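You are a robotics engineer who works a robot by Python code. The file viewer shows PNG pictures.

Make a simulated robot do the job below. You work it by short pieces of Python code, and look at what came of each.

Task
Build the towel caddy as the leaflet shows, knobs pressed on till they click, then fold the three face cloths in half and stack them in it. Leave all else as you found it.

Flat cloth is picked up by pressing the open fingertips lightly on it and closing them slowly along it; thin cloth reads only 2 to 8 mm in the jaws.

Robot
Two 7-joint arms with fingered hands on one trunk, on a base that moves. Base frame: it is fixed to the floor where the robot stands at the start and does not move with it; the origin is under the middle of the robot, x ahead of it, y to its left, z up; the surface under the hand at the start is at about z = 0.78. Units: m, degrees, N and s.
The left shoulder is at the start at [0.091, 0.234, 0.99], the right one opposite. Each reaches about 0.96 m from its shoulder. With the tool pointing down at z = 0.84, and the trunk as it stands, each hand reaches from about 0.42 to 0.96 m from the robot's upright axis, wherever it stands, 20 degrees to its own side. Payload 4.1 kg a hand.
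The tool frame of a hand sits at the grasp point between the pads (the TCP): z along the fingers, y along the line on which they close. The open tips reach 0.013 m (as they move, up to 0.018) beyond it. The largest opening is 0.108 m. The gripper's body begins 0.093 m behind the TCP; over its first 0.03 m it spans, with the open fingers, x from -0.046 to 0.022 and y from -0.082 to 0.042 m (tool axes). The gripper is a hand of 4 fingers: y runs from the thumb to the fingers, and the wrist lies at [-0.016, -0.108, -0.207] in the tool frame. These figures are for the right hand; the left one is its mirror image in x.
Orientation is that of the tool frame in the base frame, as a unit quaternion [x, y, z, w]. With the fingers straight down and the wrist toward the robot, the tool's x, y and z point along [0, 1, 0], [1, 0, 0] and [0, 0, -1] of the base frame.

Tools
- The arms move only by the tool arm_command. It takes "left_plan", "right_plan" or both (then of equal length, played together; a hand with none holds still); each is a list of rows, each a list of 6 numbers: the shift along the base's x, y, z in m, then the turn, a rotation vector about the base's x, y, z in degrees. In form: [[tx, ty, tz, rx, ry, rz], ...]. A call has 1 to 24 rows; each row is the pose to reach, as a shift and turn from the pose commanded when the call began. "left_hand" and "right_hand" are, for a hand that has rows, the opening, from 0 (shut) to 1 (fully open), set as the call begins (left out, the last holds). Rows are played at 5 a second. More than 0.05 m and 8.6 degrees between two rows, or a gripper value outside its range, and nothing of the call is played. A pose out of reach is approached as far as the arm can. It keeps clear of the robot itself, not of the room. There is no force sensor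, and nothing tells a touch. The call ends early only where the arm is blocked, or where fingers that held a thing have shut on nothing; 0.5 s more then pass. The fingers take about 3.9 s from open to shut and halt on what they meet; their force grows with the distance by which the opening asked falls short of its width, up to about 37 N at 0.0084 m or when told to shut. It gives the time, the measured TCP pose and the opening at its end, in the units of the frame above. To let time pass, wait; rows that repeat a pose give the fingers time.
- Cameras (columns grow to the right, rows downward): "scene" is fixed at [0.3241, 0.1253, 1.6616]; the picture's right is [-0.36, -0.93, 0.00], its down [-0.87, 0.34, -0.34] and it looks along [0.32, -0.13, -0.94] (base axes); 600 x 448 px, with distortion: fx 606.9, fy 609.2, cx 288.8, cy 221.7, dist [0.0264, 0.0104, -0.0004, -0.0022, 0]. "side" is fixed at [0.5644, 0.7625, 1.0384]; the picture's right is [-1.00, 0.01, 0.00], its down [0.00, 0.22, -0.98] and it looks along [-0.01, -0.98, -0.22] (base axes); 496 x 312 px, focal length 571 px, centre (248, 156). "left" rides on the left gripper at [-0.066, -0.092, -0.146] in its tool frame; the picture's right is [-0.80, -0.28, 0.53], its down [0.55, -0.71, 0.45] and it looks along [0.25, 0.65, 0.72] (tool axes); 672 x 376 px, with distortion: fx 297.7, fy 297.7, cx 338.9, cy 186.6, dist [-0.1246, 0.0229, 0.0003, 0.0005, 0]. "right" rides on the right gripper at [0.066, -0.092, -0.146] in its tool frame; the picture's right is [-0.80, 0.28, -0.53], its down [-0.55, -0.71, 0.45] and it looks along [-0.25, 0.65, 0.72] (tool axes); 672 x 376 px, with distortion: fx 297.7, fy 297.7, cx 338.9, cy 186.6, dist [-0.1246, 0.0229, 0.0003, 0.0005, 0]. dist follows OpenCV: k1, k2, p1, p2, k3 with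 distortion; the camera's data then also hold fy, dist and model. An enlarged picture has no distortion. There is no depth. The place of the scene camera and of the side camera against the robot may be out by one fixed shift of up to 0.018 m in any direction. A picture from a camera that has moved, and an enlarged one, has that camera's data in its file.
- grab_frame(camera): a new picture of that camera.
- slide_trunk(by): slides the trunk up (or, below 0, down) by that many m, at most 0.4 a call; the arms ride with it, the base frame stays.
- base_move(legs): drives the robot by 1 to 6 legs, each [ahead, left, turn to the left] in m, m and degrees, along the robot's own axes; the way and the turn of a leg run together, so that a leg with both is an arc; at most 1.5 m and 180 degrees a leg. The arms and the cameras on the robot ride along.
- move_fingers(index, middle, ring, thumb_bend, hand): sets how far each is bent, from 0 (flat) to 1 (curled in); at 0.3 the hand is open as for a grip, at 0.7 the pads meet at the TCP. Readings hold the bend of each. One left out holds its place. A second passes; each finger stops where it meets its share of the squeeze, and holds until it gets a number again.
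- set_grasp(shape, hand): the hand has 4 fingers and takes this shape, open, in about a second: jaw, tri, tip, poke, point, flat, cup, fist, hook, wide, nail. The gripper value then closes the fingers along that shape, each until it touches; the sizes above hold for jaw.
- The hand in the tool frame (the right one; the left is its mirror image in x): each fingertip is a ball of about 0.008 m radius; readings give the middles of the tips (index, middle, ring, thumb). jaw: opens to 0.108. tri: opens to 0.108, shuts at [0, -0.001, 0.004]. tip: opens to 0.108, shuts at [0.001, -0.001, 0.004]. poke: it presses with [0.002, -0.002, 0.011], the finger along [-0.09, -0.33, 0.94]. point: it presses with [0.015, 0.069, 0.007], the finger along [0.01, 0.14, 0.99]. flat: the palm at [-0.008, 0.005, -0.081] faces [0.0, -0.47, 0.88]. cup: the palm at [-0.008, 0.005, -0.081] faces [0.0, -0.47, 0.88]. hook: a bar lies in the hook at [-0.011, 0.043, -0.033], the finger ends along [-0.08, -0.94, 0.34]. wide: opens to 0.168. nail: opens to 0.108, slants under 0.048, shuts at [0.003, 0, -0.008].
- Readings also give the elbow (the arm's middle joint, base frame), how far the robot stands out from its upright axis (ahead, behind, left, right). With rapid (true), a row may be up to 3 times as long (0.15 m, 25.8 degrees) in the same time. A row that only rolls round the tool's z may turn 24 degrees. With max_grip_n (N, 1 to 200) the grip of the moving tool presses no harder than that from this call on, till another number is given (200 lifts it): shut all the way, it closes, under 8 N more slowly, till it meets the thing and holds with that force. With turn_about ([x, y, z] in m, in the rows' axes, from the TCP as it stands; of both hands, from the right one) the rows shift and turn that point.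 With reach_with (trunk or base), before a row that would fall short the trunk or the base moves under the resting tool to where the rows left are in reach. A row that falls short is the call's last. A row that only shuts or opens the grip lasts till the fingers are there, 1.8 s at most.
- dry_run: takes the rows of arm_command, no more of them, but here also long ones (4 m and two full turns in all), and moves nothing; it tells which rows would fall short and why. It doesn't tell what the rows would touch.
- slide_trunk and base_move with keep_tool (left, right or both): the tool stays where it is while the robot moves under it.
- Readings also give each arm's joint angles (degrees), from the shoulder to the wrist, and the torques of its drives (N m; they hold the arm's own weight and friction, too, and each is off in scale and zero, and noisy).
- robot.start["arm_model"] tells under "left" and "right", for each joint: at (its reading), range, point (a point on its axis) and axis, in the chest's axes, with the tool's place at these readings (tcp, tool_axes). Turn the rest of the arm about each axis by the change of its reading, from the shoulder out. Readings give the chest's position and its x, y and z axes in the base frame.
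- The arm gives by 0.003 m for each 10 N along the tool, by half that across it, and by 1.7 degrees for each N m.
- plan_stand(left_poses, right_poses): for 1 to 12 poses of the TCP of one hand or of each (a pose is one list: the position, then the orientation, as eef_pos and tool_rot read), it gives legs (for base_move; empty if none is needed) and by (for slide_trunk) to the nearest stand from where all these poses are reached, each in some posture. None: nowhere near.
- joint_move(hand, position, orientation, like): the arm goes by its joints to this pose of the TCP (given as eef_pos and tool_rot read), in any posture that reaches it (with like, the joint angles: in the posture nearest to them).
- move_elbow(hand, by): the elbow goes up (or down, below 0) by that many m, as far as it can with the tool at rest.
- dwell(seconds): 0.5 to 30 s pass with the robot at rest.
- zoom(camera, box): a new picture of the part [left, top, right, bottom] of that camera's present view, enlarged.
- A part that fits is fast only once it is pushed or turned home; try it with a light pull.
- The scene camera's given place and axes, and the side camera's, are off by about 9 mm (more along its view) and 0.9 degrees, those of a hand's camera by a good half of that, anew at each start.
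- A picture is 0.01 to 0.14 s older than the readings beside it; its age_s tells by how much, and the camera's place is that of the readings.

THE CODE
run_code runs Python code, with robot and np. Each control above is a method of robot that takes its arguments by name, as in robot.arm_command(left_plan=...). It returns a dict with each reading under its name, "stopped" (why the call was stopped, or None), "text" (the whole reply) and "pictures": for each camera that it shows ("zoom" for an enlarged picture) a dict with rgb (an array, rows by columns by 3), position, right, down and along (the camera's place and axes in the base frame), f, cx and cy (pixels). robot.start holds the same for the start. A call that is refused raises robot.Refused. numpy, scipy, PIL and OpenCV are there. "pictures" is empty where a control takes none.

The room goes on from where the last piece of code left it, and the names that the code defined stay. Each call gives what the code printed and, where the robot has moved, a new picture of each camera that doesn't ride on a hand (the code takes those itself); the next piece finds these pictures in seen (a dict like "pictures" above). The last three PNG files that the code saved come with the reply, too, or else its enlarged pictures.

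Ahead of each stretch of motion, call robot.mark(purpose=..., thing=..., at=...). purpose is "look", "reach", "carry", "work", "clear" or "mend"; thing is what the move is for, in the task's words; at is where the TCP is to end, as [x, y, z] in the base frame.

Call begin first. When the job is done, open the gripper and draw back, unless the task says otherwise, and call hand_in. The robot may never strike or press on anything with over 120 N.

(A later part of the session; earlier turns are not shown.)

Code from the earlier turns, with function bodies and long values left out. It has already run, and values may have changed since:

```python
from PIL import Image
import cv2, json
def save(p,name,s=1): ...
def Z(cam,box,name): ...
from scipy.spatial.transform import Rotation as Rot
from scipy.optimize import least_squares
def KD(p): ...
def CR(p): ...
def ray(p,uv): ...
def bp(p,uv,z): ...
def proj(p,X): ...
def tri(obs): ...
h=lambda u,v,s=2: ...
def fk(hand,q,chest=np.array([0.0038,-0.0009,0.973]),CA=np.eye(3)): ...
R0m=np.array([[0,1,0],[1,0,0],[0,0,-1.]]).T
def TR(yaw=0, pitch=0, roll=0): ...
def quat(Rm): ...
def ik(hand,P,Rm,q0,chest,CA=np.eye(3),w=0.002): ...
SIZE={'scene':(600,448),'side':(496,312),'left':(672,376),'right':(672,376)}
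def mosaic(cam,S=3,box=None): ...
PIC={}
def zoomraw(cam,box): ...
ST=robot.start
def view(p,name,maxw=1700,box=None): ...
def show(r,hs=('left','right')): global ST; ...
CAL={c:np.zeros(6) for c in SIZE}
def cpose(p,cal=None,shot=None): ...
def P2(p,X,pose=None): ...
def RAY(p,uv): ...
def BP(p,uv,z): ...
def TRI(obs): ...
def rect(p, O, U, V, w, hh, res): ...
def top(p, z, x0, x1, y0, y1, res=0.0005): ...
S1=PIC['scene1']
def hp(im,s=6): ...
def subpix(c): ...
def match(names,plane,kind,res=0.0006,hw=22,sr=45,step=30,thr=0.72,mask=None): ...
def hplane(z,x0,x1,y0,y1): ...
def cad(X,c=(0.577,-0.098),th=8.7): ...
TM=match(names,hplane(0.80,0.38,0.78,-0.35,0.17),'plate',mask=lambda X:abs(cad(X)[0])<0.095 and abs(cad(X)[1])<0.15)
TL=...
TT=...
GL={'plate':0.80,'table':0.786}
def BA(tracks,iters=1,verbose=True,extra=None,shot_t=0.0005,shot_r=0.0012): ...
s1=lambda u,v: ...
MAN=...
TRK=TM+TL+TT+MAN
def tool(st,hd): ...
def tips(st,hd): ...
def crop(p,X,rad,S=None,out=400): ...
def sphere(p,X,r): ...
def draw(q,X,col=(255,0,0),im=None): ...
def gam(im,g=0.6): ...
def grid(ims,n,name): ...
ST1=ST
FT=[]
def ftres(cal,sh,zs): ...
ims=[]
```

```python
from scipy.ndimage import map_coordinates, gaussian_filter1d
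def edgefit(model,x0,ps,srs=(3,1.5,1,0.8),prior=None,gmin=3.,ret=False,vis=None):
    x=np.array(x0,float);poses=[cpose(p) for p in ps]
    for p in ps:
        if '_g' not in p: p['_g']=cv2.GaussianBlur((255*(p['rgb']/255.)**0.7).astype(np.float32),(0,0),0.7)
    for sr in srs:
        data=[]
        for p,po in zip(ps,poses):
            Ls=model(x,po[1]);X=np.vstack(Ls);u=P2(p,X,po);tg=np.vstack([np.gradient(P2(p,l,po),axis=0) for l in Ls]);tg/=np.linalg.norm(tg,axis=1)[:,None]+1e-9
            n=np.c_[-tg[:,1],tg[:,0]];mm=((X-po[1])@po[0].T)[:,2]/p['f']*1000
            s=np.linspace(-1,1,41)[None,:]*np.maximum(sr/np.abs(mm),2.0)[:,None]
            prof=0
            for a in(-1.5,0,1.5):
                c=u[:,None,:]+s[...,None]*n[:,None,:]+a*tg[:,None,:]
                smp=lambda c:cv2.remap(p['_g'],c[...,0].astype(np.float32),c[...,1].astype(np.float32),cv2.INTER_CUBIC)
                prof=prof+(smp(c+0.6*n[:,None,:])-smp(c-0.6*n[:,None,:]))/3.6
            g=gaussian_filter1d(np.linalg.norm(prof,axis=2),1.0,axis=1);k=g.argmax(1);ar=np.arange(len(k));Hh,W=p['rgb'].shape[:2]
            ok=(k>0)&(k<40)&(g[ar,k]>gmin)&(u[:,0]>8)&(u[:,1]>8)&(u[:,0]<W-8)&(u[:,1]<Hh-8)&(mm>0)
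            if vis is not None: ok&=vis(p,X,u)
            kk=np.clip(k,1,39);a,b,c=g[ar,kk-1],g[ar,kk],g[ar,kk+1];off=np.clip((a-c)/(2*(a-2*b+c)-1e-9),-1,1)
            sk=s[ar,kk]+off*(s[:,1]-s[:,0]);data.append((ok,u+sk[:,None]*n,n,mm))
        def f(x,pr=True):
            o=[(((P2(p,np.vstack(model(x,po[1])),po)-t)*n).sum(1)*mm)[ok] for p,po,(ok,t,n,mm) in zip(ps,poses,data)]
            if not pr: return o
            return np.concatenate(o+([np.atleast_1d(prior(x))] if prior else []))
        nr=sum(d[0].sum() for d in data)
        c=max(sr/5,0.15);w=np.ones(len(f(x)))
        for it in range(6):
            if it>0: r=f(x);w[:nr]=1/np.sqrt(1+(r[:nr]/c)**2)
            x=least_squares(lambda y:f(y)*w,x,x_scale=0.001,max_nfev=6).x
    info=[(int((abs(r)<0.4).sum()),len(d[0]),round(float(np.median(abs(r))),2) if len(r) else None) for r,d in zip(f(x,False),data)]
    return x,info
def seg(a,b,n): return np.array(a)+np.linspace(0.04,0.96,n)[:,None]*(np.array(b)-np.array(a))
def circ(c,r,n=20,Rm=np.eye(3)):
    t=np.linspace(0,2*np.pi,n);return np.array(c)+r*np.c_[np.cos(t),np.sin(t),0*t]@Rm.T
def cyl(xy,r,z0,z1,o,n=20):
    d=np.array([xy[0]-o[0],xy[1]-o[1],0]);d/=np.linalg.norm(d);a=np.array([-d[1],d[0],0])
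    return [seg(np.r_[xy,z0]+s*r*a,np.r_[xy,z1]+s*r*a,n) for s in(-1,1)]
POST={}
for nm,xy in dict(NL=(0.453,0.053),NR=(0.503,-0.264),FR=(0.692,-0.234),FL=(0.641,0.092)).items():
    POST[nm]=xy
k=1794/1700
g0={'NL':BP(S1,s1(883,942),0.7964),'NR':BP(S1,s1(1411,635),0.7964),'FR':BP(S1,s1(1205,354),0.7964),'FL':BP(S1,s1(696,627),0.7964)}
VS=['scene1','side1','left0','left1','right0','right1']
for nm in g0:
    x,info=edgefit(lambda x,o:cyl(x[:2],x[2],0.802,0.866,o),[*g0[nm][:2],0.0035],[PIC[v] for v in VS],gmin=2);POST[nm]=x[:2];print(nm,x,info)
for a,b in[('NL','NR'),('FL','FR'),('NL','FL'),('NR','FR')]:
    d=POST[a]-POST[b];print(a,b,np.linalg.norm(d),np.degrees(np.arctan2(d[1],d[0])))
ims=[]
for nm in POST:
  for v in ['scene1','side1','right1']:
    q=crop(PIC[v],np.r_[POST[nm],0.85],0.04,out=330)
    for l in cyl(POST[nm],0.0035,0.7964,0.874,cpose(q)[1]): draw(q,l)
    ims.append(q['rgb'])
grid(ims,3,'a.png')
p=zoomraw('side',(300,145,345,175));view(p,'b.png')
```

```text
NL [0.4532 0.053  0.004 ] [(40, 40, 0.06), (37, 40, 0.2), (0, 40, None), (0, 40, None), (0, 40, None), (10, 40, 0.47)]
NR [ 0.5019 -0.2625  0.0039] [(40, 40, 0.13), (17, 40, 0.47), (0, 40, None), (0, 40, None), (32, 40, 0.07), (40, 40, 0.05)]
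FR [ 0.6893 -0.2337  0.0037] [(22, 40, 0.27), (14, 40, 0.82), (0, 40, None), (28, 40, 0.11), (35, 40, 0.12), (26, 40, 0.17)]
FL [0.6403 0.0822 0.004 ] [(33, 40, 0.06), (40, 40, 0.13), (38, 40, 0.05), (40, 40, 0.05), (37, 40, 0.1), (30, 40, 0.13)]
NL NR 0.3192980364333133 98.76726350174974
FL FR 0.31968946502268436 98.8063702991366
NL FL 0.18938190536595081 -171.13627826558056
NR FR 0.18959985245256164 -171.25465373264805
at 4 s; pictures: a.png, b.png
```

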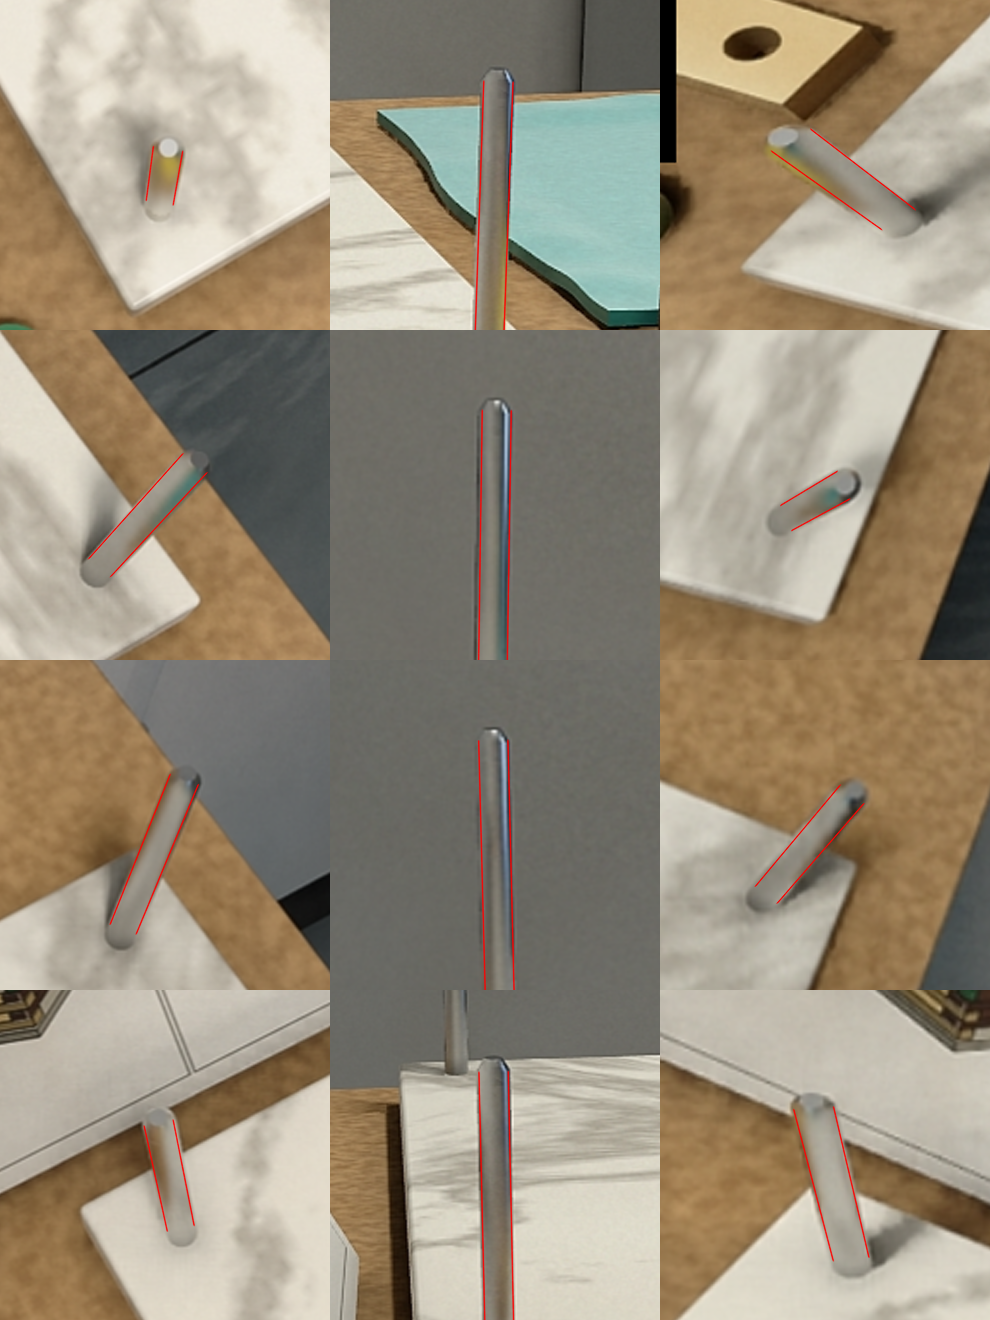

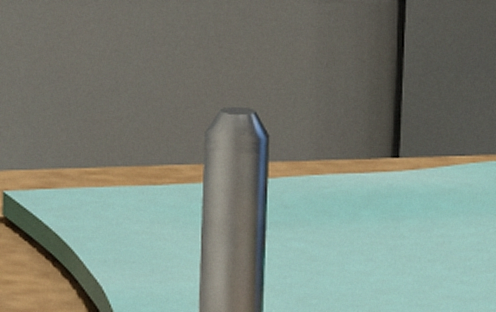

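```python
def slat_lines(c,Rm,span,w,e,rh,o=None,th=0.0155,bottom=False):
    # c: middle of top face; local x along the slat
    hl=span/2+e;C=[c+Rm@np.array(v) for v in[(-hl,-w/2,0),(hl,-w/2,0),(hl,w/2,0),(-hl,w/2,0)]]
    Ls=[seg(C[0],C[1],40),seg(C[1],C[2],8),seg(C[2],C[3],40),seg(C[3],C[0],8)]+[circ(c+Rm[:,0]*s*span/2,rh,24,Rm) for s in(-1,1)]
    return Ls
Rz=lambda a:Rot.from_euler('z',a).as_matrix()
ZS=0.7963
SL={}
init={'A':((562.5,1151.5),(380,1255),.32),'B':((753.5,941.5),(220,1245),.32),'C':((485.5,977),(10,1252),.32),'D':((474.5,892.5),(10,1148),.32),'S1':((596.5,705),(254,883),.19),'S2':((97,924),(5,968),.19),'S3':((141,989),(5,1058),.19),'S4':((1077,1033.5),(1215,1255),.19)}
x,info=None,None
for nm,(a,b,span) in init.items():
    A_=BP(S1,s1(*a),ZS);B_=BP(S1,s1(*b),ZS);an=np.arctan2(*(B_-A_)[1::-1])
    def md(x,o): 
        Rm=Rz(x[2]);return slat_lines(np.r_[x[:2],ZS]+Rm[:,0]*x[6]/2,Rm,x[6],x[3],x[4],x[5])
    x,info=edgefit(md,[*A_[:2],an,0.024,0.014,0.005,span],[S1,PIC['side1']],srs=(2,1.5,1,.8),prior=lambda x:(x[6]-span)*300)
    Rm=Rz(x[2]);SL[nm]=dict(c=np.r_[x[:2],ZS]+Rm[:,0]*(span-0.0005)/2,an=x[2],span=span-0.0005)
    print(nm,x,np.degrees(x[2]).round(2),SL[nm]['c'],info)
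KN={}
for nm,uv in dict(K1=(802,1025),K2=(568.5,929),K3=(904,311)).items(): KN[nm]=BP(S1,s1(*uv),0.803)[:2]
KN['K4']=BP(PIC['side1'],(1354,849),0.803)[:2]
for nm in KN:
    def md(x,o): return cyl(x[:2],x[2],0.783,0.798,o,10)+[circ(np.r_[x[:2],x[3]],x[4]),circ(np.r_[x[:2],x[5]],x[2])]
    x,info=edgefit(md,[*KN[nm],0.0115,0.803,0.0065,0.799],[PIC[v] for v in VS],srs=(2,1.5,1,.8),prior=lambda x:[(x[3]-.803)*100,(x[5]-.799)*100]);KN[nm]=x[:2];print(nm,x,info)
im,H=top(S1,ZS,0.15,0.85,-0.35,0.65,0.0007)
T2=lambda X:np.c_[(0.65-X[:,1])/0.0007,(0.85-X[:,0])/0.0007]
for nm,s in SL.items():
    for l in slat_lines(s['c'],Rz(s['an']),s['span'],0.024,0.014,0.005): cv2.polylines(im,[(T2(l)*16).astype(np.int32)],False,(255,0,0),1,cv2.LINE_AA,4)
for xy in list(KN.values())+list(POST.values()): cv2.polylines(im,[(T2(circ(np.r_[xy,0],0.0115))*16).astype(np.int32)],False,(255,0,255),1,cv2.LINE_AA,4)
Image.fromarray(im).save('a.png')
```

```text
A [0.4157 0.2291 1.7245 0.0238 0.0149 0.0048 0.32  ] 98.8 [0.3912 0.387  0.7963] [(57, 144, 0.04), (55, 144, 0.1)]
B [0.4755 0.1113 1.7244 0.0238 0.0149 0.0048 0.32  ] 98.8 [0.451  0.2692 0.7963] [(105, 144, 0.03), (81, 144, 0.14)]
C [0.5064 0.2385 1.7435 0.0238 0.0149 0.0048 0.32  ] 99.9 [0.479  0.3958 0.7963] [(91, 144, 0.02), (52, 144, 0.16)]
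D [0.5478 0.2312 1.719  0.0238 0.0148 0.0048 0.32  ] 98.49 [0.5242 0.3892 0.7963] [(93, 144, 0.03), (52, 144, 0.16)]
S1 [0.6185 0.144  1.7124 0.0239 0.0151 0.0049 0.1895] 98.12 [0.6051 0.2378 0.7963] [(139, 144, 0.05), (76, 144, 0.17)]
S2 [0.5999 0.4091 1.7206 0.024  0.0147 0.0048 0.19  ] 98.59 [0.5857 0.5028 0.7963] [(50, 144, 0.04), (0, 144, None)]
S3 [0.5613 0.396  1.7224 0.0235 0.0146 0.0049 0.19  ] 98.68 [0.547  0.4896 0.7963] [(62, 144, 0.04), (0, 144, None)]
S4 [ 0.378  -0.0177 -2.9823  0.023   0.0146  0.0049  0.1877] -170.87 [ 0.2844 -0.0327  0.7963] [(77, 144, 0.12), (88, 144, 0.26)]
K1 [0.4287 0.1037 0.0109 0.8023 0.0069 0.7983] [(54, 60, 0.12), (50, 60, 0.16), (0, 60, None), (0, 60, None), (0, 60, None), (0, 60, None)]
K2 [0.5125 0.1934 0.0108 0.8026 0.0069 0.7986] [(60, 60, 0.1), (53, 60, 0.09), (0, 60, None), (0, 60, None), (0, 60, None), (0, 60, None)]
K3 [ 0.7717 -0.0882  0.0109  0.8026  0.0069  0.7984] [(46, 60, 0.04), (13, 60, 0.52), (53, 60, 0.06), (52, 60, 0.09), (52, 60, 0.09), (46, 60, 0.07)]
K4 [0.3621 0.2838 0.0108 0.803  0.0069 0.799 ] [(0, 60, None), (51, 60, 0.03), (0, 60, None), (0, 60, None), (0, 60, None), (0, 60, None)]
at 4 s; pictures: a.png
```

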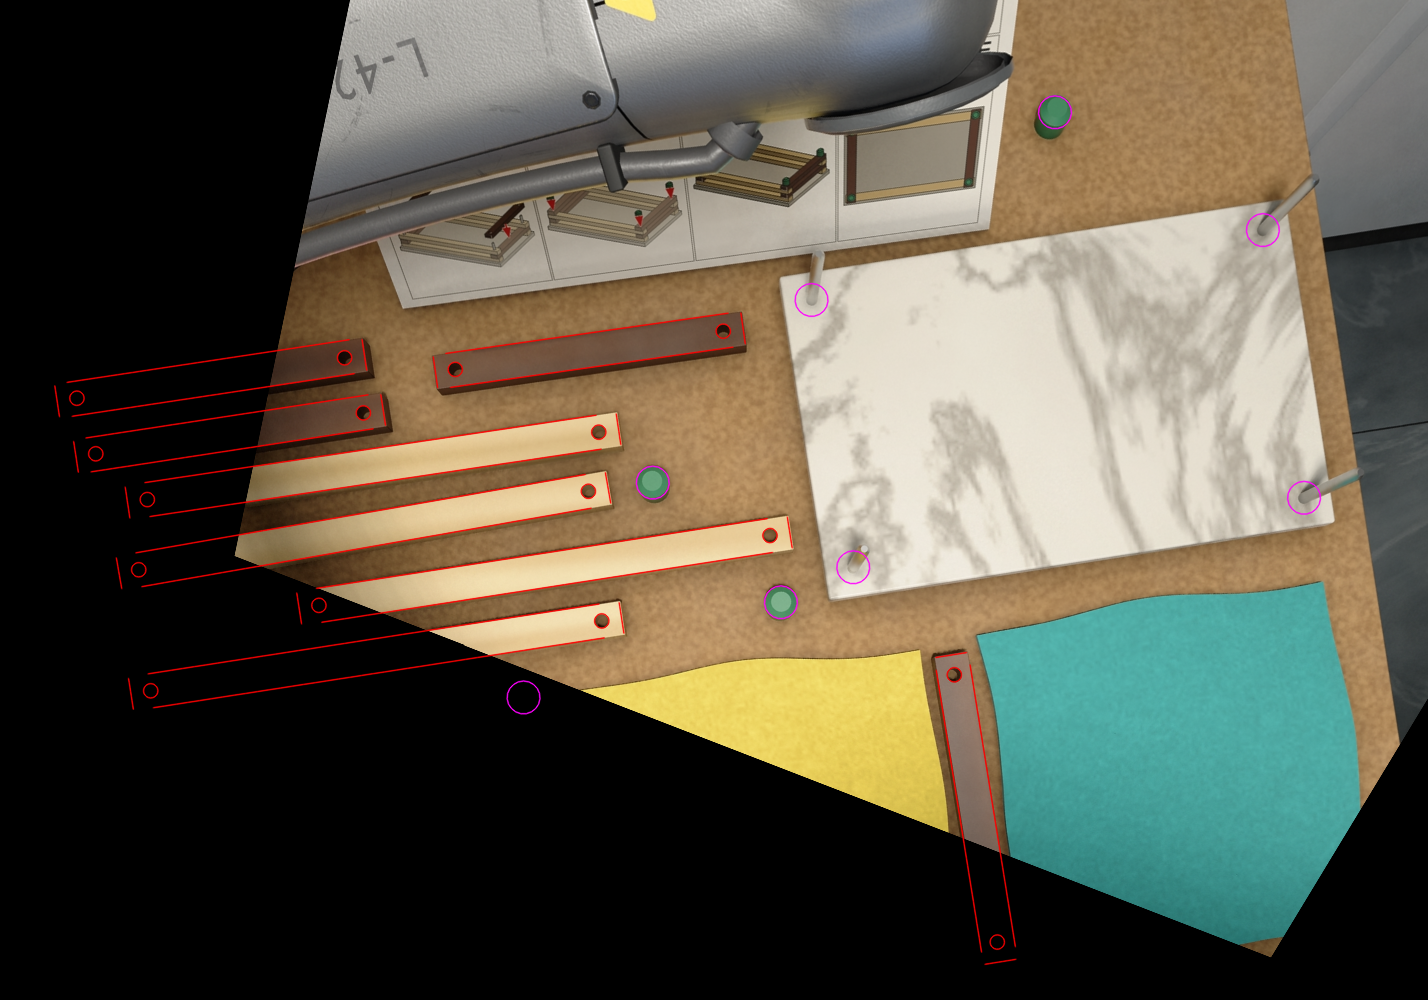

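```python
from scipy.spatial.transform import Slerp
CAMR={}
for hd in('left','right'):
    CAMR[hd]=None
def cur(hd): return tool(ST,hd)
def blend(pts,rad):
    # polyline with rounded corners; returns dense points and the way-point parameter of each
    pts=np.array(pts,float);out=[pts[0]];par=[0.];n=len(pts)
    rad=np.broadcast_to(rad,(max(n-2,1),))
    for i in range(1,n-1):
        a,b,c=pts[i-1:i+2];l1,l2=np.linalg.norm(b-a),np.linalg.norm(c-b)
        r1=min(rad[i-1],l1*(0.5 if i>1 else 0.9));r2=min(rad[i-1],l2*(0.5 if i<n-2 else 0.9))
        p0=b+(a-b)*r1/max(l1,1e-9);p2=b+(c-b)*r2/max(l2,1e-9);u0=i-r1/max(l1,1e-9);u2=i+r2/max(l2,1e-9)
        for t in np.linspace(0,1,21): out.append((1-t)**2*p0+2*t*(1-t)*b+t*t*p2);par.append((1-t)**2*u0+2*t*(1-t)*i+t*t*u2)
    out.append(pts[-1]);par.append(n-1.);out=np.array(out);par=np.maximum.accumulate(par)+np.arange(len(par))*1e-9
    u=np.linspace(0,n-1,400*(n-1)+1);return np.c_[[np.interp(u,par,out[:,k]) for k in range(3)]].T,u
def path(hd,wps,v=0.04,w=7.5,rad=0.04,acc=0.012,v0=0.008,v1=0.004,n=None,start=None):
    # wps: (position, rotation or None[, speed of the stretch to it]); speeds in m per row
    P0,Rc=start or cur(hd);Ps=[P0];Rs=[Rc];vs=[]
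    for wp in wps: Ps.append(np.array(wp[0],float));Rs.append(Rs[-1] if wp[1] is None else wp[1]);vs.append(wp[2] if len(wp)>2 else v)
    X,u=blend(Ps,rad);Q=Slerp(np.arange(len(Rs)),Rot.from_matrix(np.array(Rs)))(u)
    ds=np.maximum(np.linalg.norm(np.diff(X,axis=0),axis=1),np.degrees((Q[1:]*Q[:-1].inv()).magnitude())/w*v)+1e-9
    vm=np.array(vs)[np.minimum(u.astype(int),len(vs)-1)];vm[0]=min(vm[0],v0);vm[-1]=min(vm[-1],v1)
    for i in range(1,len(vm)): vm[i]=min(vm[i],np.sqrt(vm[i-1]**2+2*acc*ds[i-1]))
    for i in range(len(vm)-2,-1,-1): vm[i]=min(vm[i],np.sqrt(vm[i+1]**2+2*acc*ds[i]))
    T=np.r_[0,np.cumsum(ds/(vm[1:]+vm[:-1])*2)];N=n or max(1,int(np.ceil(T[-1])));tt=np.linspace(0,T[-1],N+1)[1:];uu=np.clip(np.interp(tt,T,u),0,len(Rs)-1)
    return [(np.array([np.interp(a,u,X[:,k]) for k in range(3)]),r) for a,r in zip(uu,Slerp(np.arange(len(Rs)),Rot.from_matrix(np.array(Rs)))(uu).as_matrix())]
def rows(ps,ref): return [np.r_[p-ref[0],np.degrees(Rot.from_matrix(r@ref[1].T).as_rotvec())].tolist() for p,r in ps]
def play(left=None,right=None,lg=None,rg=None,quiet=False,**kw):
    pl={h_:p for h_,p in(('left',left),('right',right)) if p};N=max(len(p) for p in pl.values())
    for h_ in pl: pl[h_]=pl[h_]+[pl[h_][-1]]*(N-len(pl[h_]))
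    ref={h_:cur(h_) for h_ in pl};nc=int(np.ceil(N/24));ed=np.linspace(0,N,nc+1).round().astype(int)
    for a,b in zip(ed[:-1],ed[1:]):
        args={h_+'_plan':rows(p[a:b],ref[h_]) for h_,p in pl.items()}
        if a==0:
            if lg is not None: args['left_hand']=float(np.clip(lg,0,1))
            if rg is not None: args['right_hand']=float(np.clip(rg,0,1))
        r=robot.arm_command(**args,**kw);globals()['ST']=r
        if r['stopped']: print('STOPPED',r['text'][:600]);break
        ref={h_:p[b-1] for h_,p in pl.items()}
    if not quiet:
        show(r,tuple(pl))
        for h_,p in pl.items():
            P,Rm=cur(h_);print(h_,'rows',N,'err mm',((P-p[-1][0])*1000).round(1),'deg',np.degrees(Rot.from_matrix(Rm@p[-1][1].T).as_rotvec()).round(2))
    return r
def dry(hd,ps):
    idx=np.unique(np.linspace(0,len(ps)-1,min(24,len(ps))).round().astype(int))
    print(robot.dry_run(**{hd+'_plan':rows([ps[i] for i in idx],cur(hd))})['text'][:700])
def hold(hd,n=1): return [cur(hd)]*n
s=SL['C'];yaw=np.degrees(s['an'])-90;Rg=TR(yaw);G=s['c']-Rg[:,0]*0.003
pp=path('left',[((0.53,0.33,1.0),Rg),((G[0],G[1],0.845),Rg)],rad=0.1);print(len(pp));dry('left',pp)
```

```text
16
every row is in reach
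left fingertips at the last pose, as now bent (base frame): [[0.539, 0.396, 0.843], [0.537, 0.414, 0.843], [0.534, 0.432, 0.847], [0.417, 0.39, 0.845]]
at 4 s; pictures: scene, side
```

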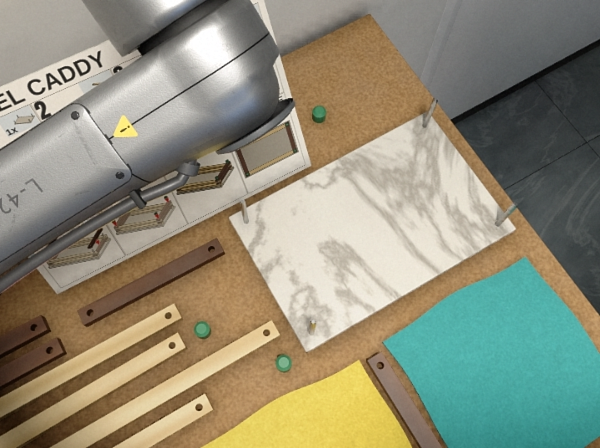

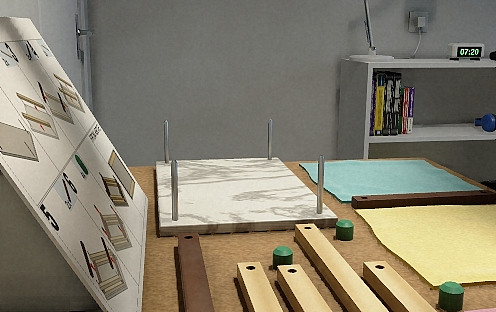

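```python
robot.mark(purpose='reach',thing='first long slat',at=[G[0],G[1],0.794])
pp=path('left',[((0.53,0.33,1.0),Rg),((G[0],G[1],0.83),Rg)],rad=0.1)
r=play(left=pp,lg=0.029/0.108);print(r['left_fingertips'],r['left_bend'])
PIC['left2']=mosaic('left',3);PIC['scene2']=mosaic('scene',3)
def overlay(p,items,name,g=0.8):
    q=dict(p);q['rgb']=gam(p['rgb'],g)
    for l in items:
        Rm,o=cpose(q)
        if (((l-o)@Rm.T)[:,2]>0.02).all(): draw(q,l)
    view(q,name)
SW,SE,SH=0.0239,0.0149,0.0049
its=[l for s in SL.values() for l in slat_lines(s['c'],Rz(s['an']),s['span'],SW,SE,SH)]
overlay(PIC['left2'],its+[sphere(PIC['left2'],t,0.008) for t in tips(ST,'left')],'a.png')
```

```text
t 8.6 stopped None
left [0.4778, 0.3943, 0.832] [0.643, 0.765, 0.001, 0.002] gap 0.029 q [12.0, 77.1, -57.8, 124.6, 6.7, -54.2, 89.4] elb [0.136, 0.6041, 1.17] tq [8.02, 10.95, 7.11, 7.59, -1.33, 0.45, -0.03]
chest [0.0037, 0.0004, 1.2731] base [-0.0027, -0.0021, -0.0]
left rows 16 err mm [-1.7  1.4  2. ] deg [-0.06 -0.25  0.01]
[[-0.0085, 0.0222, 0.0039], [0.0099, 0.0216, 0.005], [0.0265, 0.0231, 0.0002], [0.0008, -0.0231, 0.003]] [0.59, 0.59, 0.59, 0.59]
at 9 s; pictures: scene, side, a.png
```

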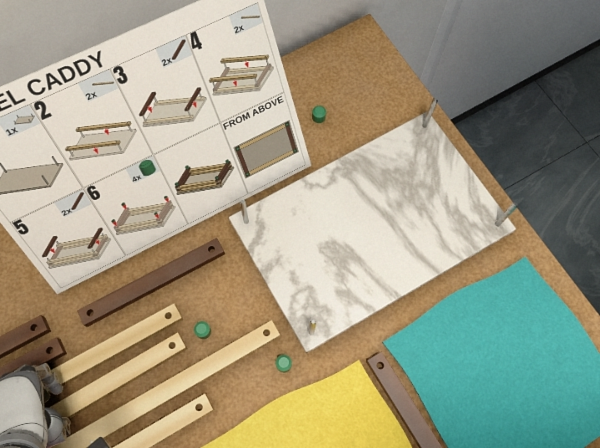

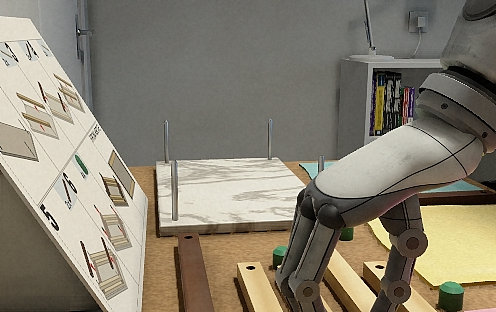

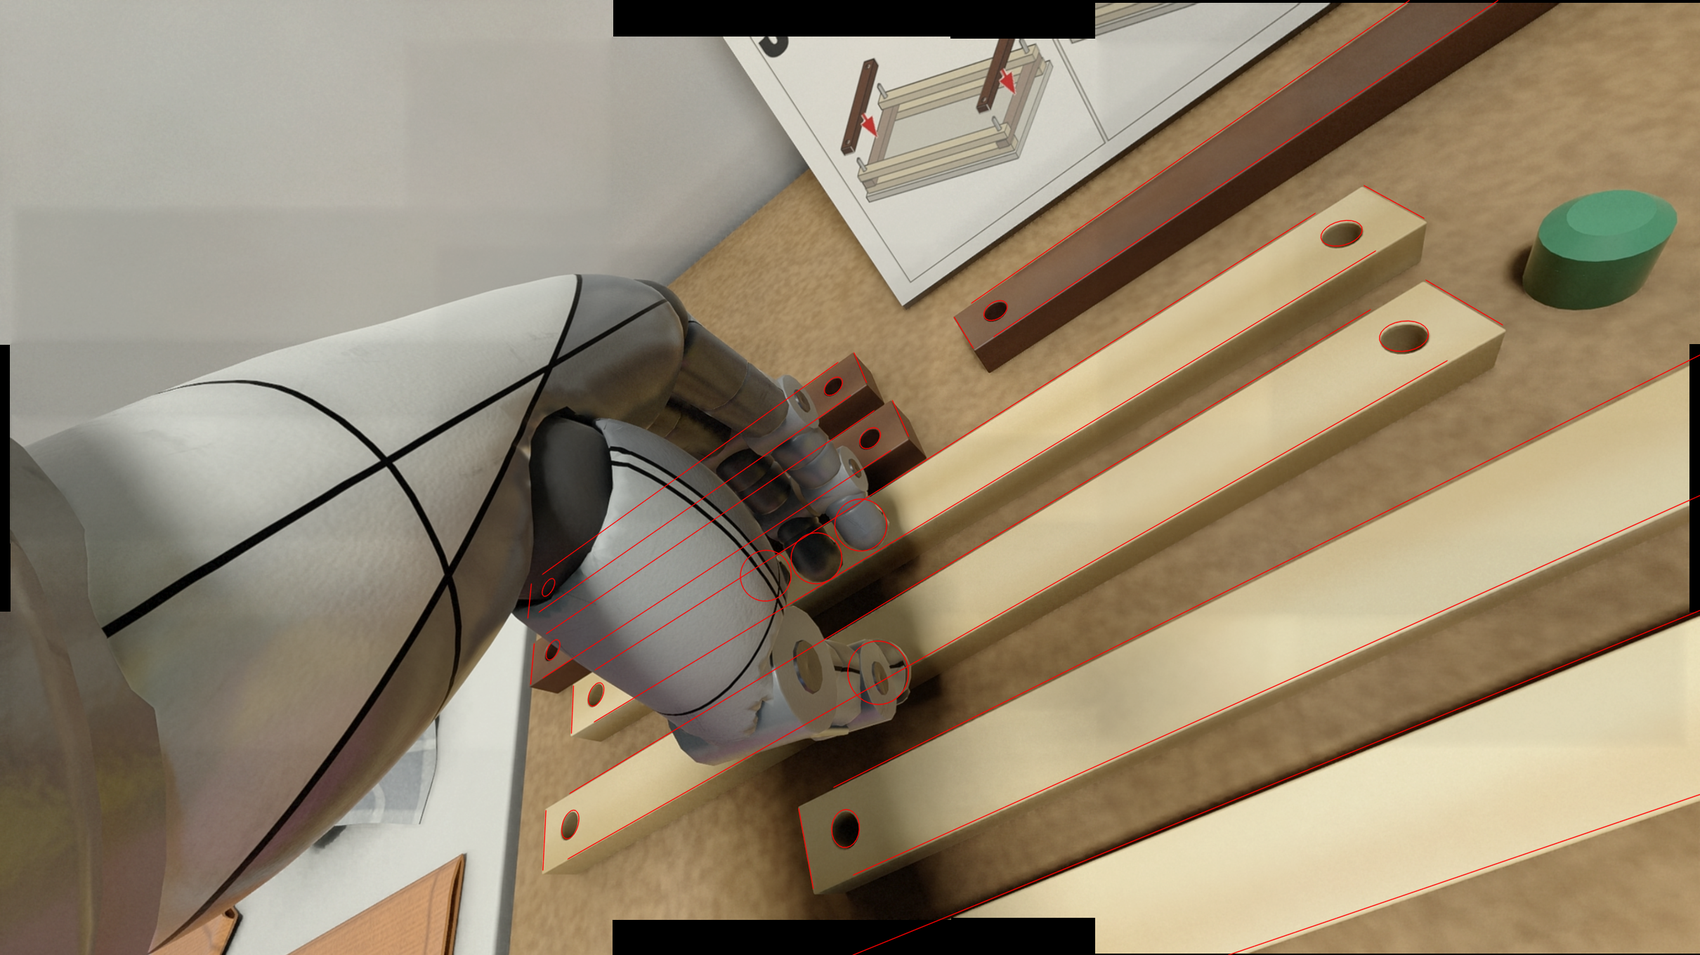

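```python
ST2=ST
s=SL['C'];G=s['c']-Rg[:,0]*0.003-Rg[:,1]*0.0005;G[2]=0.7948
r=play(left=path('left',[(G,Rg,0.012)],v1=0.002));print(r['left_fingertips'])
r=play(left=hold('left',1),lg=0,max_grip_n=20);print(r['left_fingertips'],r['left_bend'])
PIC['left3']=mosaic('left',3)
overlay(PIC['left3'],its+[sphere(PIC['left3'],t,0.008) for t in tips(ST,'left')],'a.png')
```

```text
t 10.1 stopped None
left [0.4791, 0.392, 0.7988] [0.643, 0.765, 0.005, 0.003] gap 0.03 q [10.4, 72.6, -58.1, 119.6, 3.0, -52.7, 89.1] elb [0.134, 0.595, 1.141] tq [6.7, 8.67, 4.67, 5.48, -0.06, 0.71, -0.16]
chest [0.0022, -0.0004, 1.2732] base [-0.0027, -0.0021, -0.0]
left rows 4 err mm [ 0.1 -0.8  4. ] deg [ 0.22 -0.63  0.01]
[[-0.0085, 0.0222, 0.0039], [0.0098, 0.0182, 0.0022], [0.0265, 0.0231, 0.0002], [0.0008, -0.0231, 0.003]]
t 11.6 stopped None
left [0.4798, 0.3922, 0.7981] [0.644, 0.765, 0.004, 0.002] gap 0.02 q [10.5, 72.6, -58.2, 119.5, 3.1, -52.6, 89.1] elb [0.134, 0.594, 1.141] tq [5.55, 8.7, 4.79, 5.82, -0.21, 0.6, -0.08]
chest [0.0029, -0.0002, 1.2731] base [-0.0027, -0.0021, -0.0]
left rows 1 err mm [ 0.7  0.2 -0.7] deg [-0.01  0.16 -0.09]
[[-0.0075, 0.016, 0.0037], [0.0101, 0.0145, 0.0033], [0.0273, 0.0153, 0.0008], [0.0008, -0.0193, 0.0029]] [0.65, 0.65, 0.65, 0.61]
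at 12 s; pictures: scene, side, a.png
```

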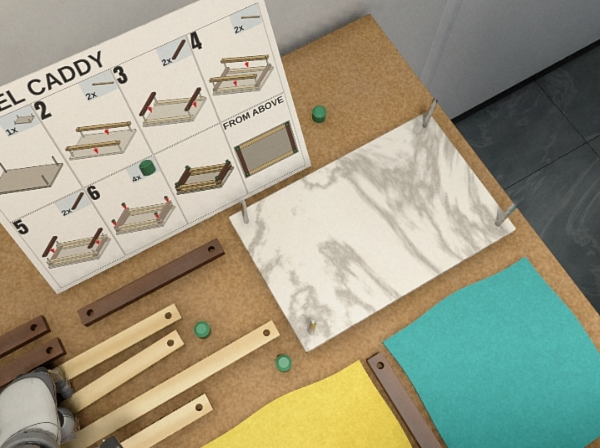

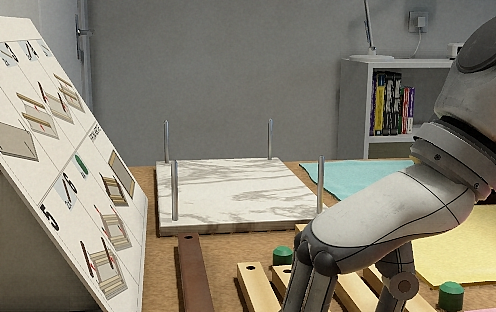

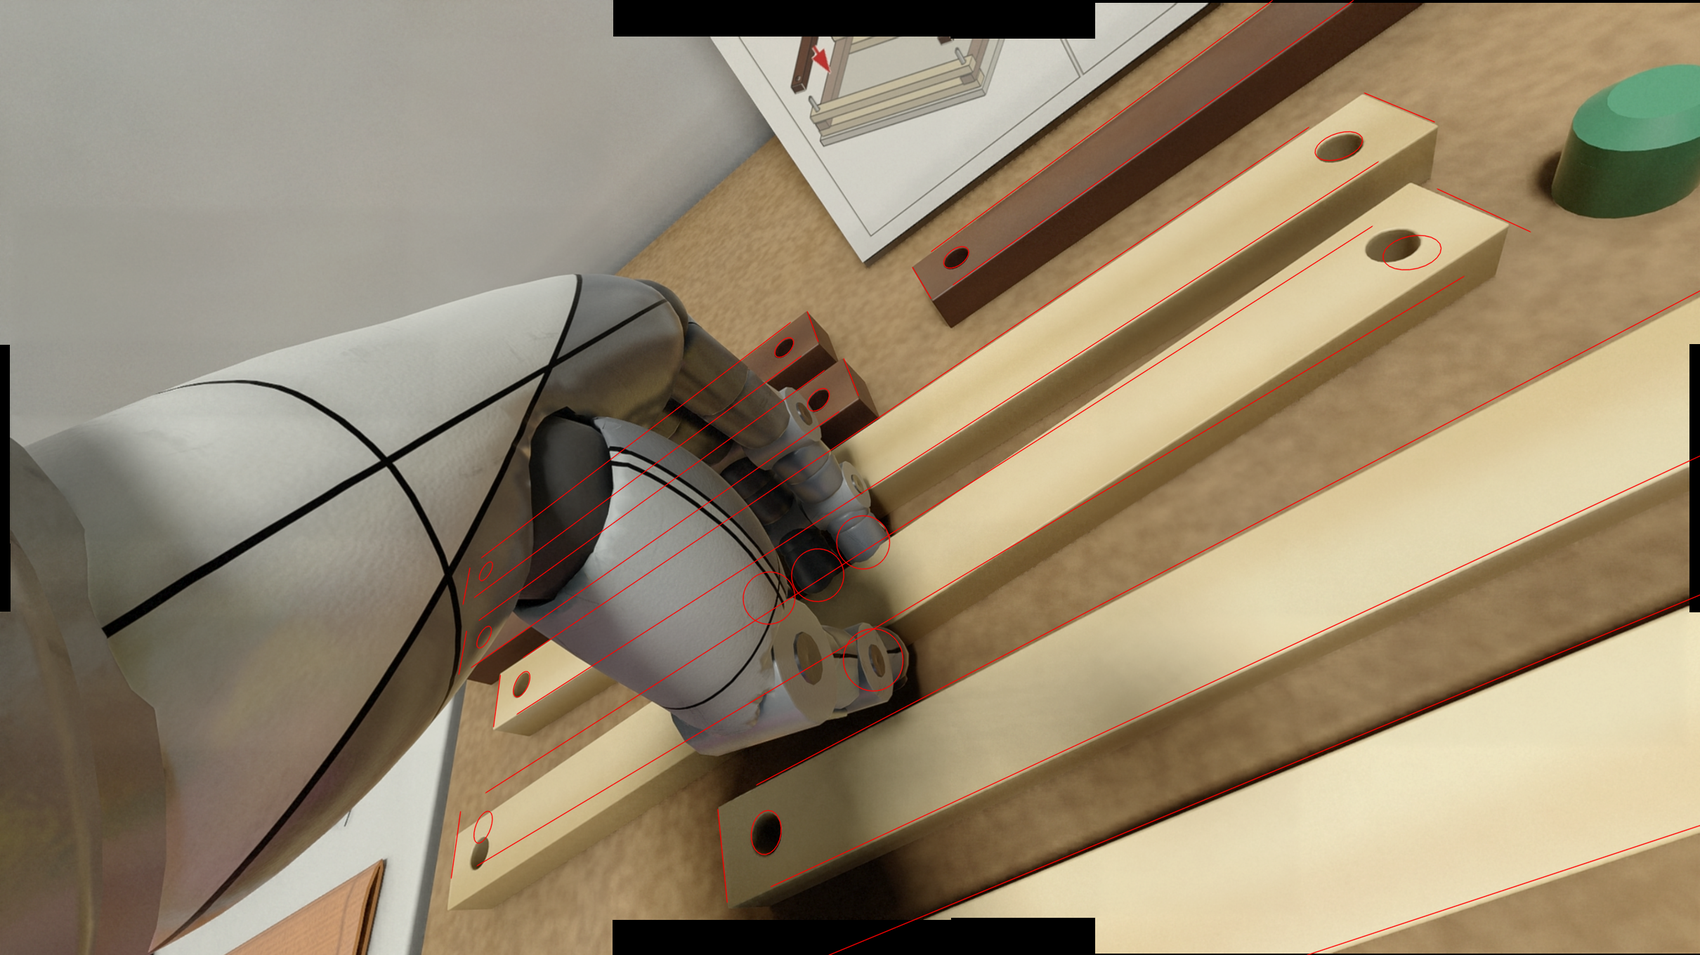

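```python
TH=0.0157
def box_lines(c,Rm,span,o,w=None,nl=40):
    w=w or SW;hl=span/2+SE
    V=lambda a,b,z:c+Rm@np.array([a*hl,b*w/2,-z*TH])
    ol=(o-c)@Rm;Ls=slat_lines(c,Rm,span,w,SE,SH)
    sb=1 if ol[1]>0 else -1
    if abs(ol[1])>0.05: Ls.append(seg(V(-1,sb,1),V(1,sb,1),nl))
    return Ls
def fitslat(c0,R0_,span,ps,srs=(4,2.5,1.5,1,.7),vis=None,pw=1.,bottom=True):
    def md(x,o):
        Rm=Rot.from_rotvec(x[3:]).as_matrix()@R0_
        if bottom: return box_lines(c0+x[:3],Rm,span,o)
        return slat_lines(c0+x[:3],Rm,span,SW,SE,SH)
    x,info=edgefit(md,np.zeros(6),ps,srs=srs,prior=lambda x:pw*np.r_[x[:3]*50,x[3:]*5],vis=vis)
    return c0+x[:3],Rot.from_rotvec(x[3:]).as_matrix()@R0_,info
def eul(Rm): return Rot.from_matrix(Rm).as_euler('ZYX',degrees=True).round(2)
p=PIC['left3'];kh=2420/1700
a=BP(p,np.array((1393,245))*kh,ZS);b=BP(p,np.array((480,853))*kh,ZS);print(a,b,np.linalg.norm(a-b))
c,Rm,info=fitslat((a+b)/2,Rz(np.arctan2(*(b-a)[1::-1])),0.3195,[p],srs=(2,1.5,1,.7));print(c,eul(Rm),info)
print('tips in slat frame',((tips(ST,'left')-c)@Rm*1000).round(1))
q=zoomraw('left',(285,150,405,300));q['rgb']=gam(q['rgb']);view(q,'a.png')
q=zoomraw('side',(250,200,450,312));q['rgb']=gam(q['rgb']);view(q,'b.png')
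```

```text
[0.5105 0.2397 0.7963] [0.4433 0.5517 0.7963] 0.31909714648895554
[0.4772 0.3955 0.796 ] [102.29  -0.19  -0.29] [(163, 184, 0.05)]
tips in slat frame [[-12.  -17.5  -1.5]
 [  5.7 -16.8  -1.1]
 [ 22.8 -18.3   1.4]
 [ -2.2  17.4  -0.8]]
at 12 s; pictures: a.png, b.png
```

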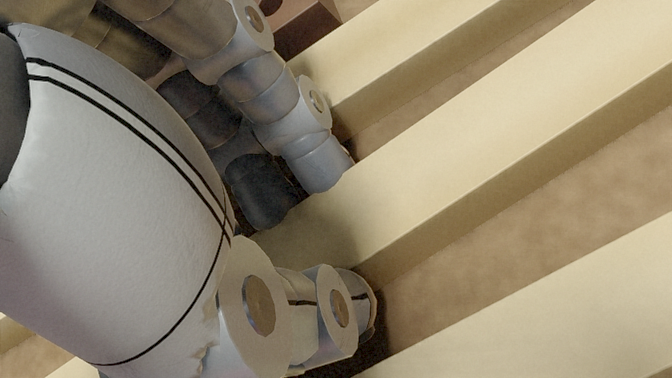

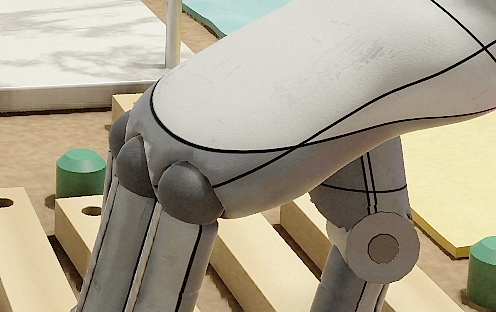

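```python
ST3=ST
def intool(p,st,uv,xt,hd='left'):
    P,Rm=tool(st,hd);o,d=RAY(p,uv);o=(o-P)@Rm;d=d[0]@Rm;return ((o+d*(xt-o[0])/d[0])*1000).round(1)
for n,st,l in [('left1',ST1,[((827,412),-.0175),((786,381),-.0185),((893,783),-.002),((805,680),-.003)]),('left2',ST2,[((855,470),-.017),((802,402),-.018),((879,679),-.008),((808,668),-.01)]),('left3',ST3,[((858,483),-.016),((803,412),-.017),((877,660),-.008),((810,657),-.01)])]:
    print(n,st['left_fingertips'][0],st['left_fingertips'][3],[intool(PIC[n],st,np.array(uv)*kh,xt) for uv,xt in l])
q=zoomraw('side',(270,250,370,312));q['rgb']=gam(q['rgb'])
for t in tips(ST,'left'): print(P2(q,t))
view(q,'b.png')
```

```text
left1 [-0.0093, 0.0609, 0.0043] [0.0071, -0.0606, 0.0015] [array([-17.5,  55.7, -11.4]), array([-18.5,  48. , -36.6]), array([ -2. , -54.3, -11.4]), array([ -3. , -37.2, -38.3])]
left2 [-0.0085, 0.0222, 0.0039] [0.0008, -0.0231, 0.003] [array([-17. ,  32.9,  -6.5]), array([-18. ,  44.2, -30.7]), array([ -8. , -34.1, -16.7]), array([-10. , -40.6, -49.1])]
left3 [-0.0075, 0.016, 0.0037] [0.0008, -0.0193, 0.0029] [array([-16. ,  29.1,  -5.2]), array([-17. ,  41.3, -30. ]), array([ -8. , -28.6, -14.2]), array([-10. , -37.9, -47.2])]
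[[262.9396 528.29  ]]
[[310.7692 591.2553]]
[[346.6895 646.0303]]
[[504.8238 532.4567]]
at 12 s; pictures: b.png
```

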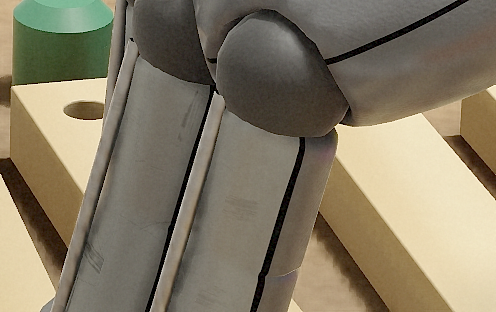

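```python
TH=0.0157
def toolpose(p,hd='left'):
    # tool pose as the (calibrated) hand camera implies it: precise axes from the picture's data
    if hd not in CAMX:
        P,Rm=tool(ST1,hd);q=PIC[hd+'1'];CAMX[hd]=(CR(q)@Rm,(np.array(q['position'])-P)@Rm)
    A,t=CAMX[hd];Rm=CR(p).T@A;return np.array(p['position'])-Rm@t,Rm
CAMX={}
P,Rt=toolpose(PIC['left3']);HELD=dict(c=(c-P)@Rt,R=Rt.T@Rm,span=0.3195);print(HELD['c'],eul(R0m@HELD['R']))
robot.mark(purpose='carry',thing='first long slat',at=[0.478,-0.105,0.815])
P,Rc=cur('left')
r=play(left=path('left',[(P+[-0.002,0,0.05],None,0.02)],v0=0.003));print(r['left_fingertips'])
def inhand(name,hd='left',extra=(),srs=(4,2.5,1.5,1,.7),S=3):
    p=PIC[name]=mosaic(hd,S);P,Rt=toolpose(p,hd)
    c,Rm,info=fitslat(P+Rt@HELD['c'],Rt@HELD['R'],HELD['span'],[p]+list(extra),srs=srs)
    HELD['c']=(c-P)@Rt;HELD['R']=Rt.T@Rm
    print('slat',c,eul(Rm),info,'in hand',(HELD['c']*1000).round(1),eul(R0m@HELD['R']))
    return c,Rm
c,Rm=inhand('left4')
overlay(PIC['left4'],box_lines(c,Rm,HELD['span'],cpose(PIC['left4'])[1]),'a.png')
```

```text
[ 0.0034 -0.0022  0.0021] [92.48 -0.13  0.25]
t 12.9 stopped None
left [0.4769, 0.3922, 0.845] [0.644, 0.765, -0.001, 0.001] gap 0.0187 q [12.6, 78.6, -57.4, 126.7, 8.4, -55.2, 89.2] elb [0.137, 0.607, 1.179] tq [9.21, 10.88, 7.16, 7.4, -1.46, 0.6, -0.16]
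chest [0.0038, 0.0005, 1.2722] base [-0.0027, -0.0021, -0.0]
left rows 4 err mm [-0.9  0.  -3.1] deg [-0.36  0.46 -0.  ]
[[-0.0075, 0.016, 0.0037], [0.0103, 0.0165, 0.0048], [0.0281, 0.015, -0.0005], [0.0008, -0.0193, 0.0029]]
slat [0.4734 0.3947 0.845 ] [102.97   0.48   0.63] [(111, 184, 0.07)] in hand [ 2.9 -3.2 -0. ] [93.15  0.36  0.56]
at 13 s; pictures: scene, side, a.png
```

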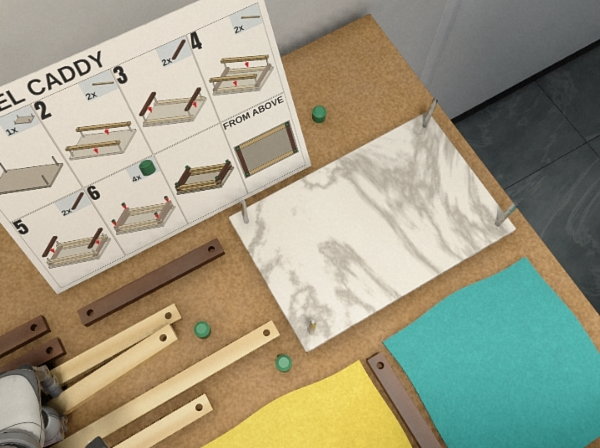

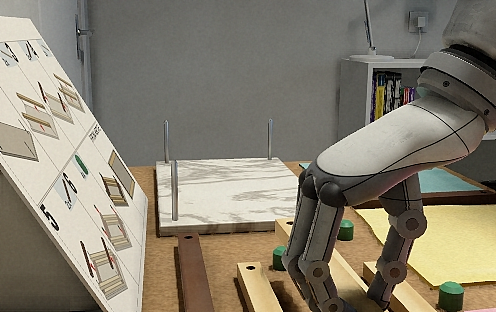

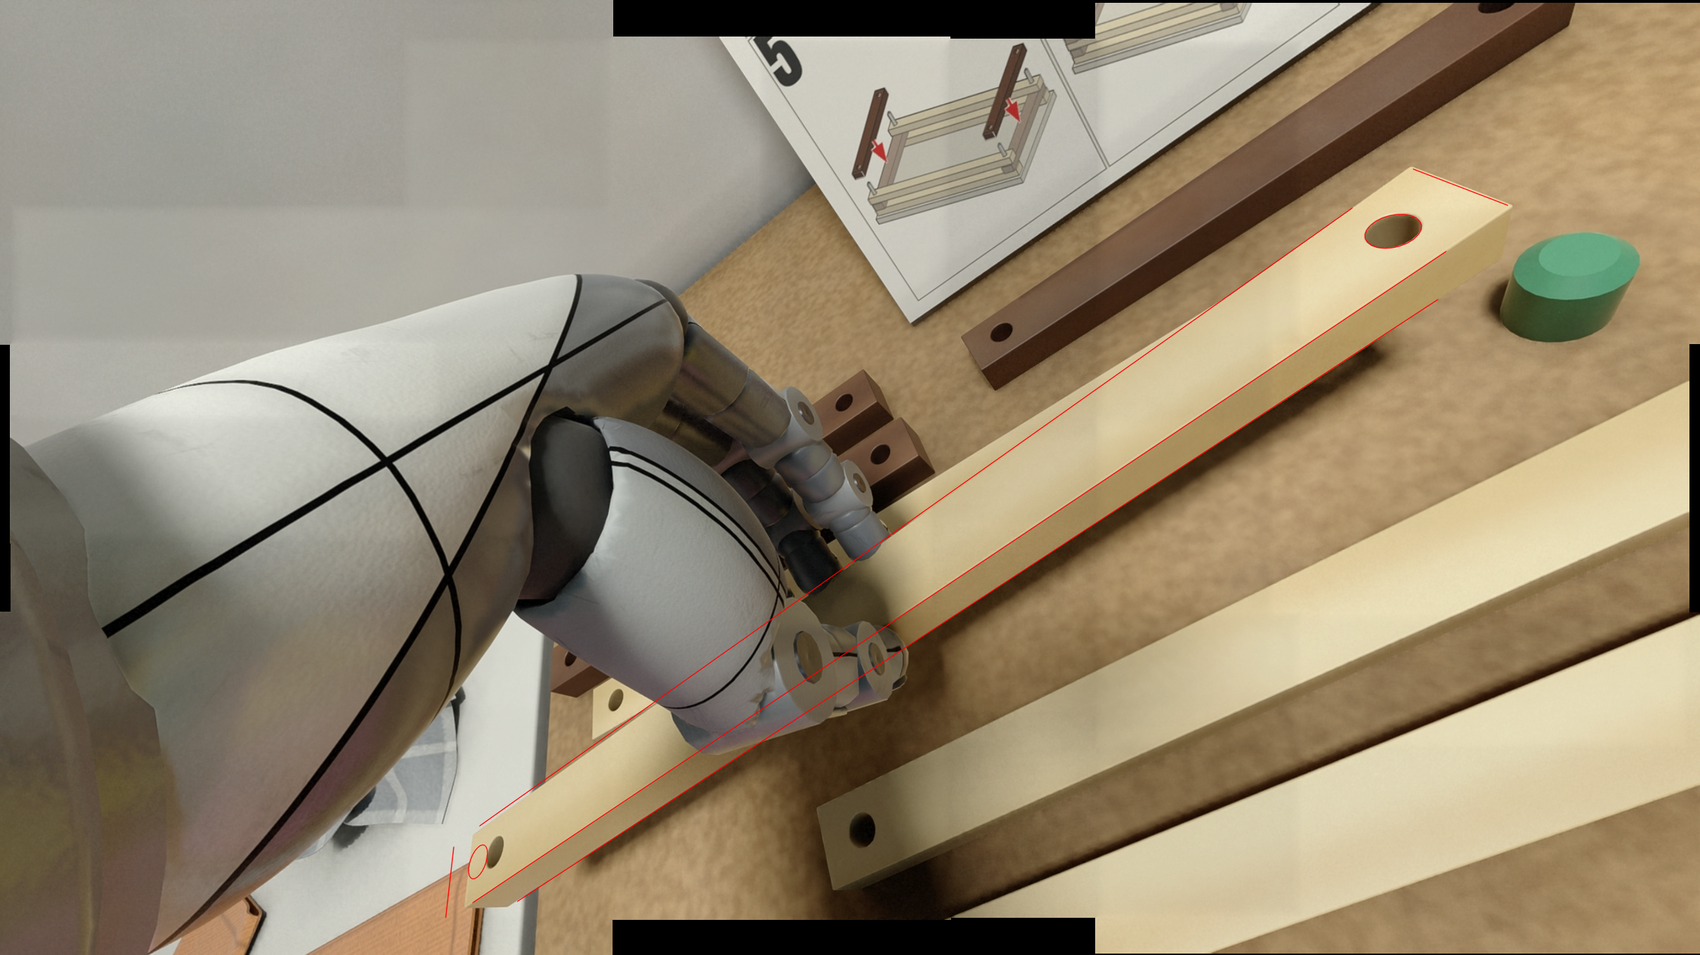

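```python
def holes_init(p,ua,ub,hd='left'):
    P,Rt=toolpose(p,hd);c0=P+Rt@HELD['c'];R_=Rt@HELD['R'];sp=HELD['span']
    def f(x):
        Rm=Rot.from_rotvec(x[3:]).as_matrix()@R_;H_=c0+x[:3]+np.outer([-sp/2,sp/2],Rm[:,0])
        return np.r_[(P2(p,H_)-[ua,ub]).ravel(),x[:3]*300,(x[3:]@R_[:,0])*100]
    x=least_squares(f,np.zeros(6),x_scale=0.001).x
    HELD['c']=(c0+x[:3]-P)@Rt;HELD['R']=Rt.T@Rot.from_rotvec(x[3:]).as_matrix()@R_
def refit(p,hd='left',extra=(),srs=(2.5,1.5,1,.7),**k):
    P,Rt=toolpose(p,hd)
    c,Rm,info=fitslat(P+Rt@HELD['c'],Rt@HELD['R'],HELD['span'],[p]+list(extra),srs=srs,**k)
    HELD['c']=(c-P)@Rt;HELD['R']=Rt.T@Rm
    print('slat',c,eul(Rm),info,'in hand',(HELD['c']*1000).round(1),eul(R0m@HELD['R']))
    return c,Rm
p=PIC['left4'];holes_init(p,np.array((1393,231))*kh,np.array((494,852))*kh);c,Rm=refit(p)
print('tips in slat frame',((tips(ST,'left')-c)@Rm*1000).round(1))
overlay(PIC['left4'],box_lines(c,Rm,HELD['span'],cpose(PIC['left4'])[1]),'a.png')
```

```text
slat [0.4748 0.3954 0.8423] [102.3    1.71   1.2 ] [(162, 184, 0.07)] in hand [ 3.3 -1.7  2.7] [92.48  1.59  1.13]
tips in slat frame [[-11.8 -17.1  -1. ]
 [  6.  -18.4  -1.6]
 [ 23.7 -17.5   4.2]
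 [ -2.   17.8  -0.6]]
at 13 s; pictures: a.png
```

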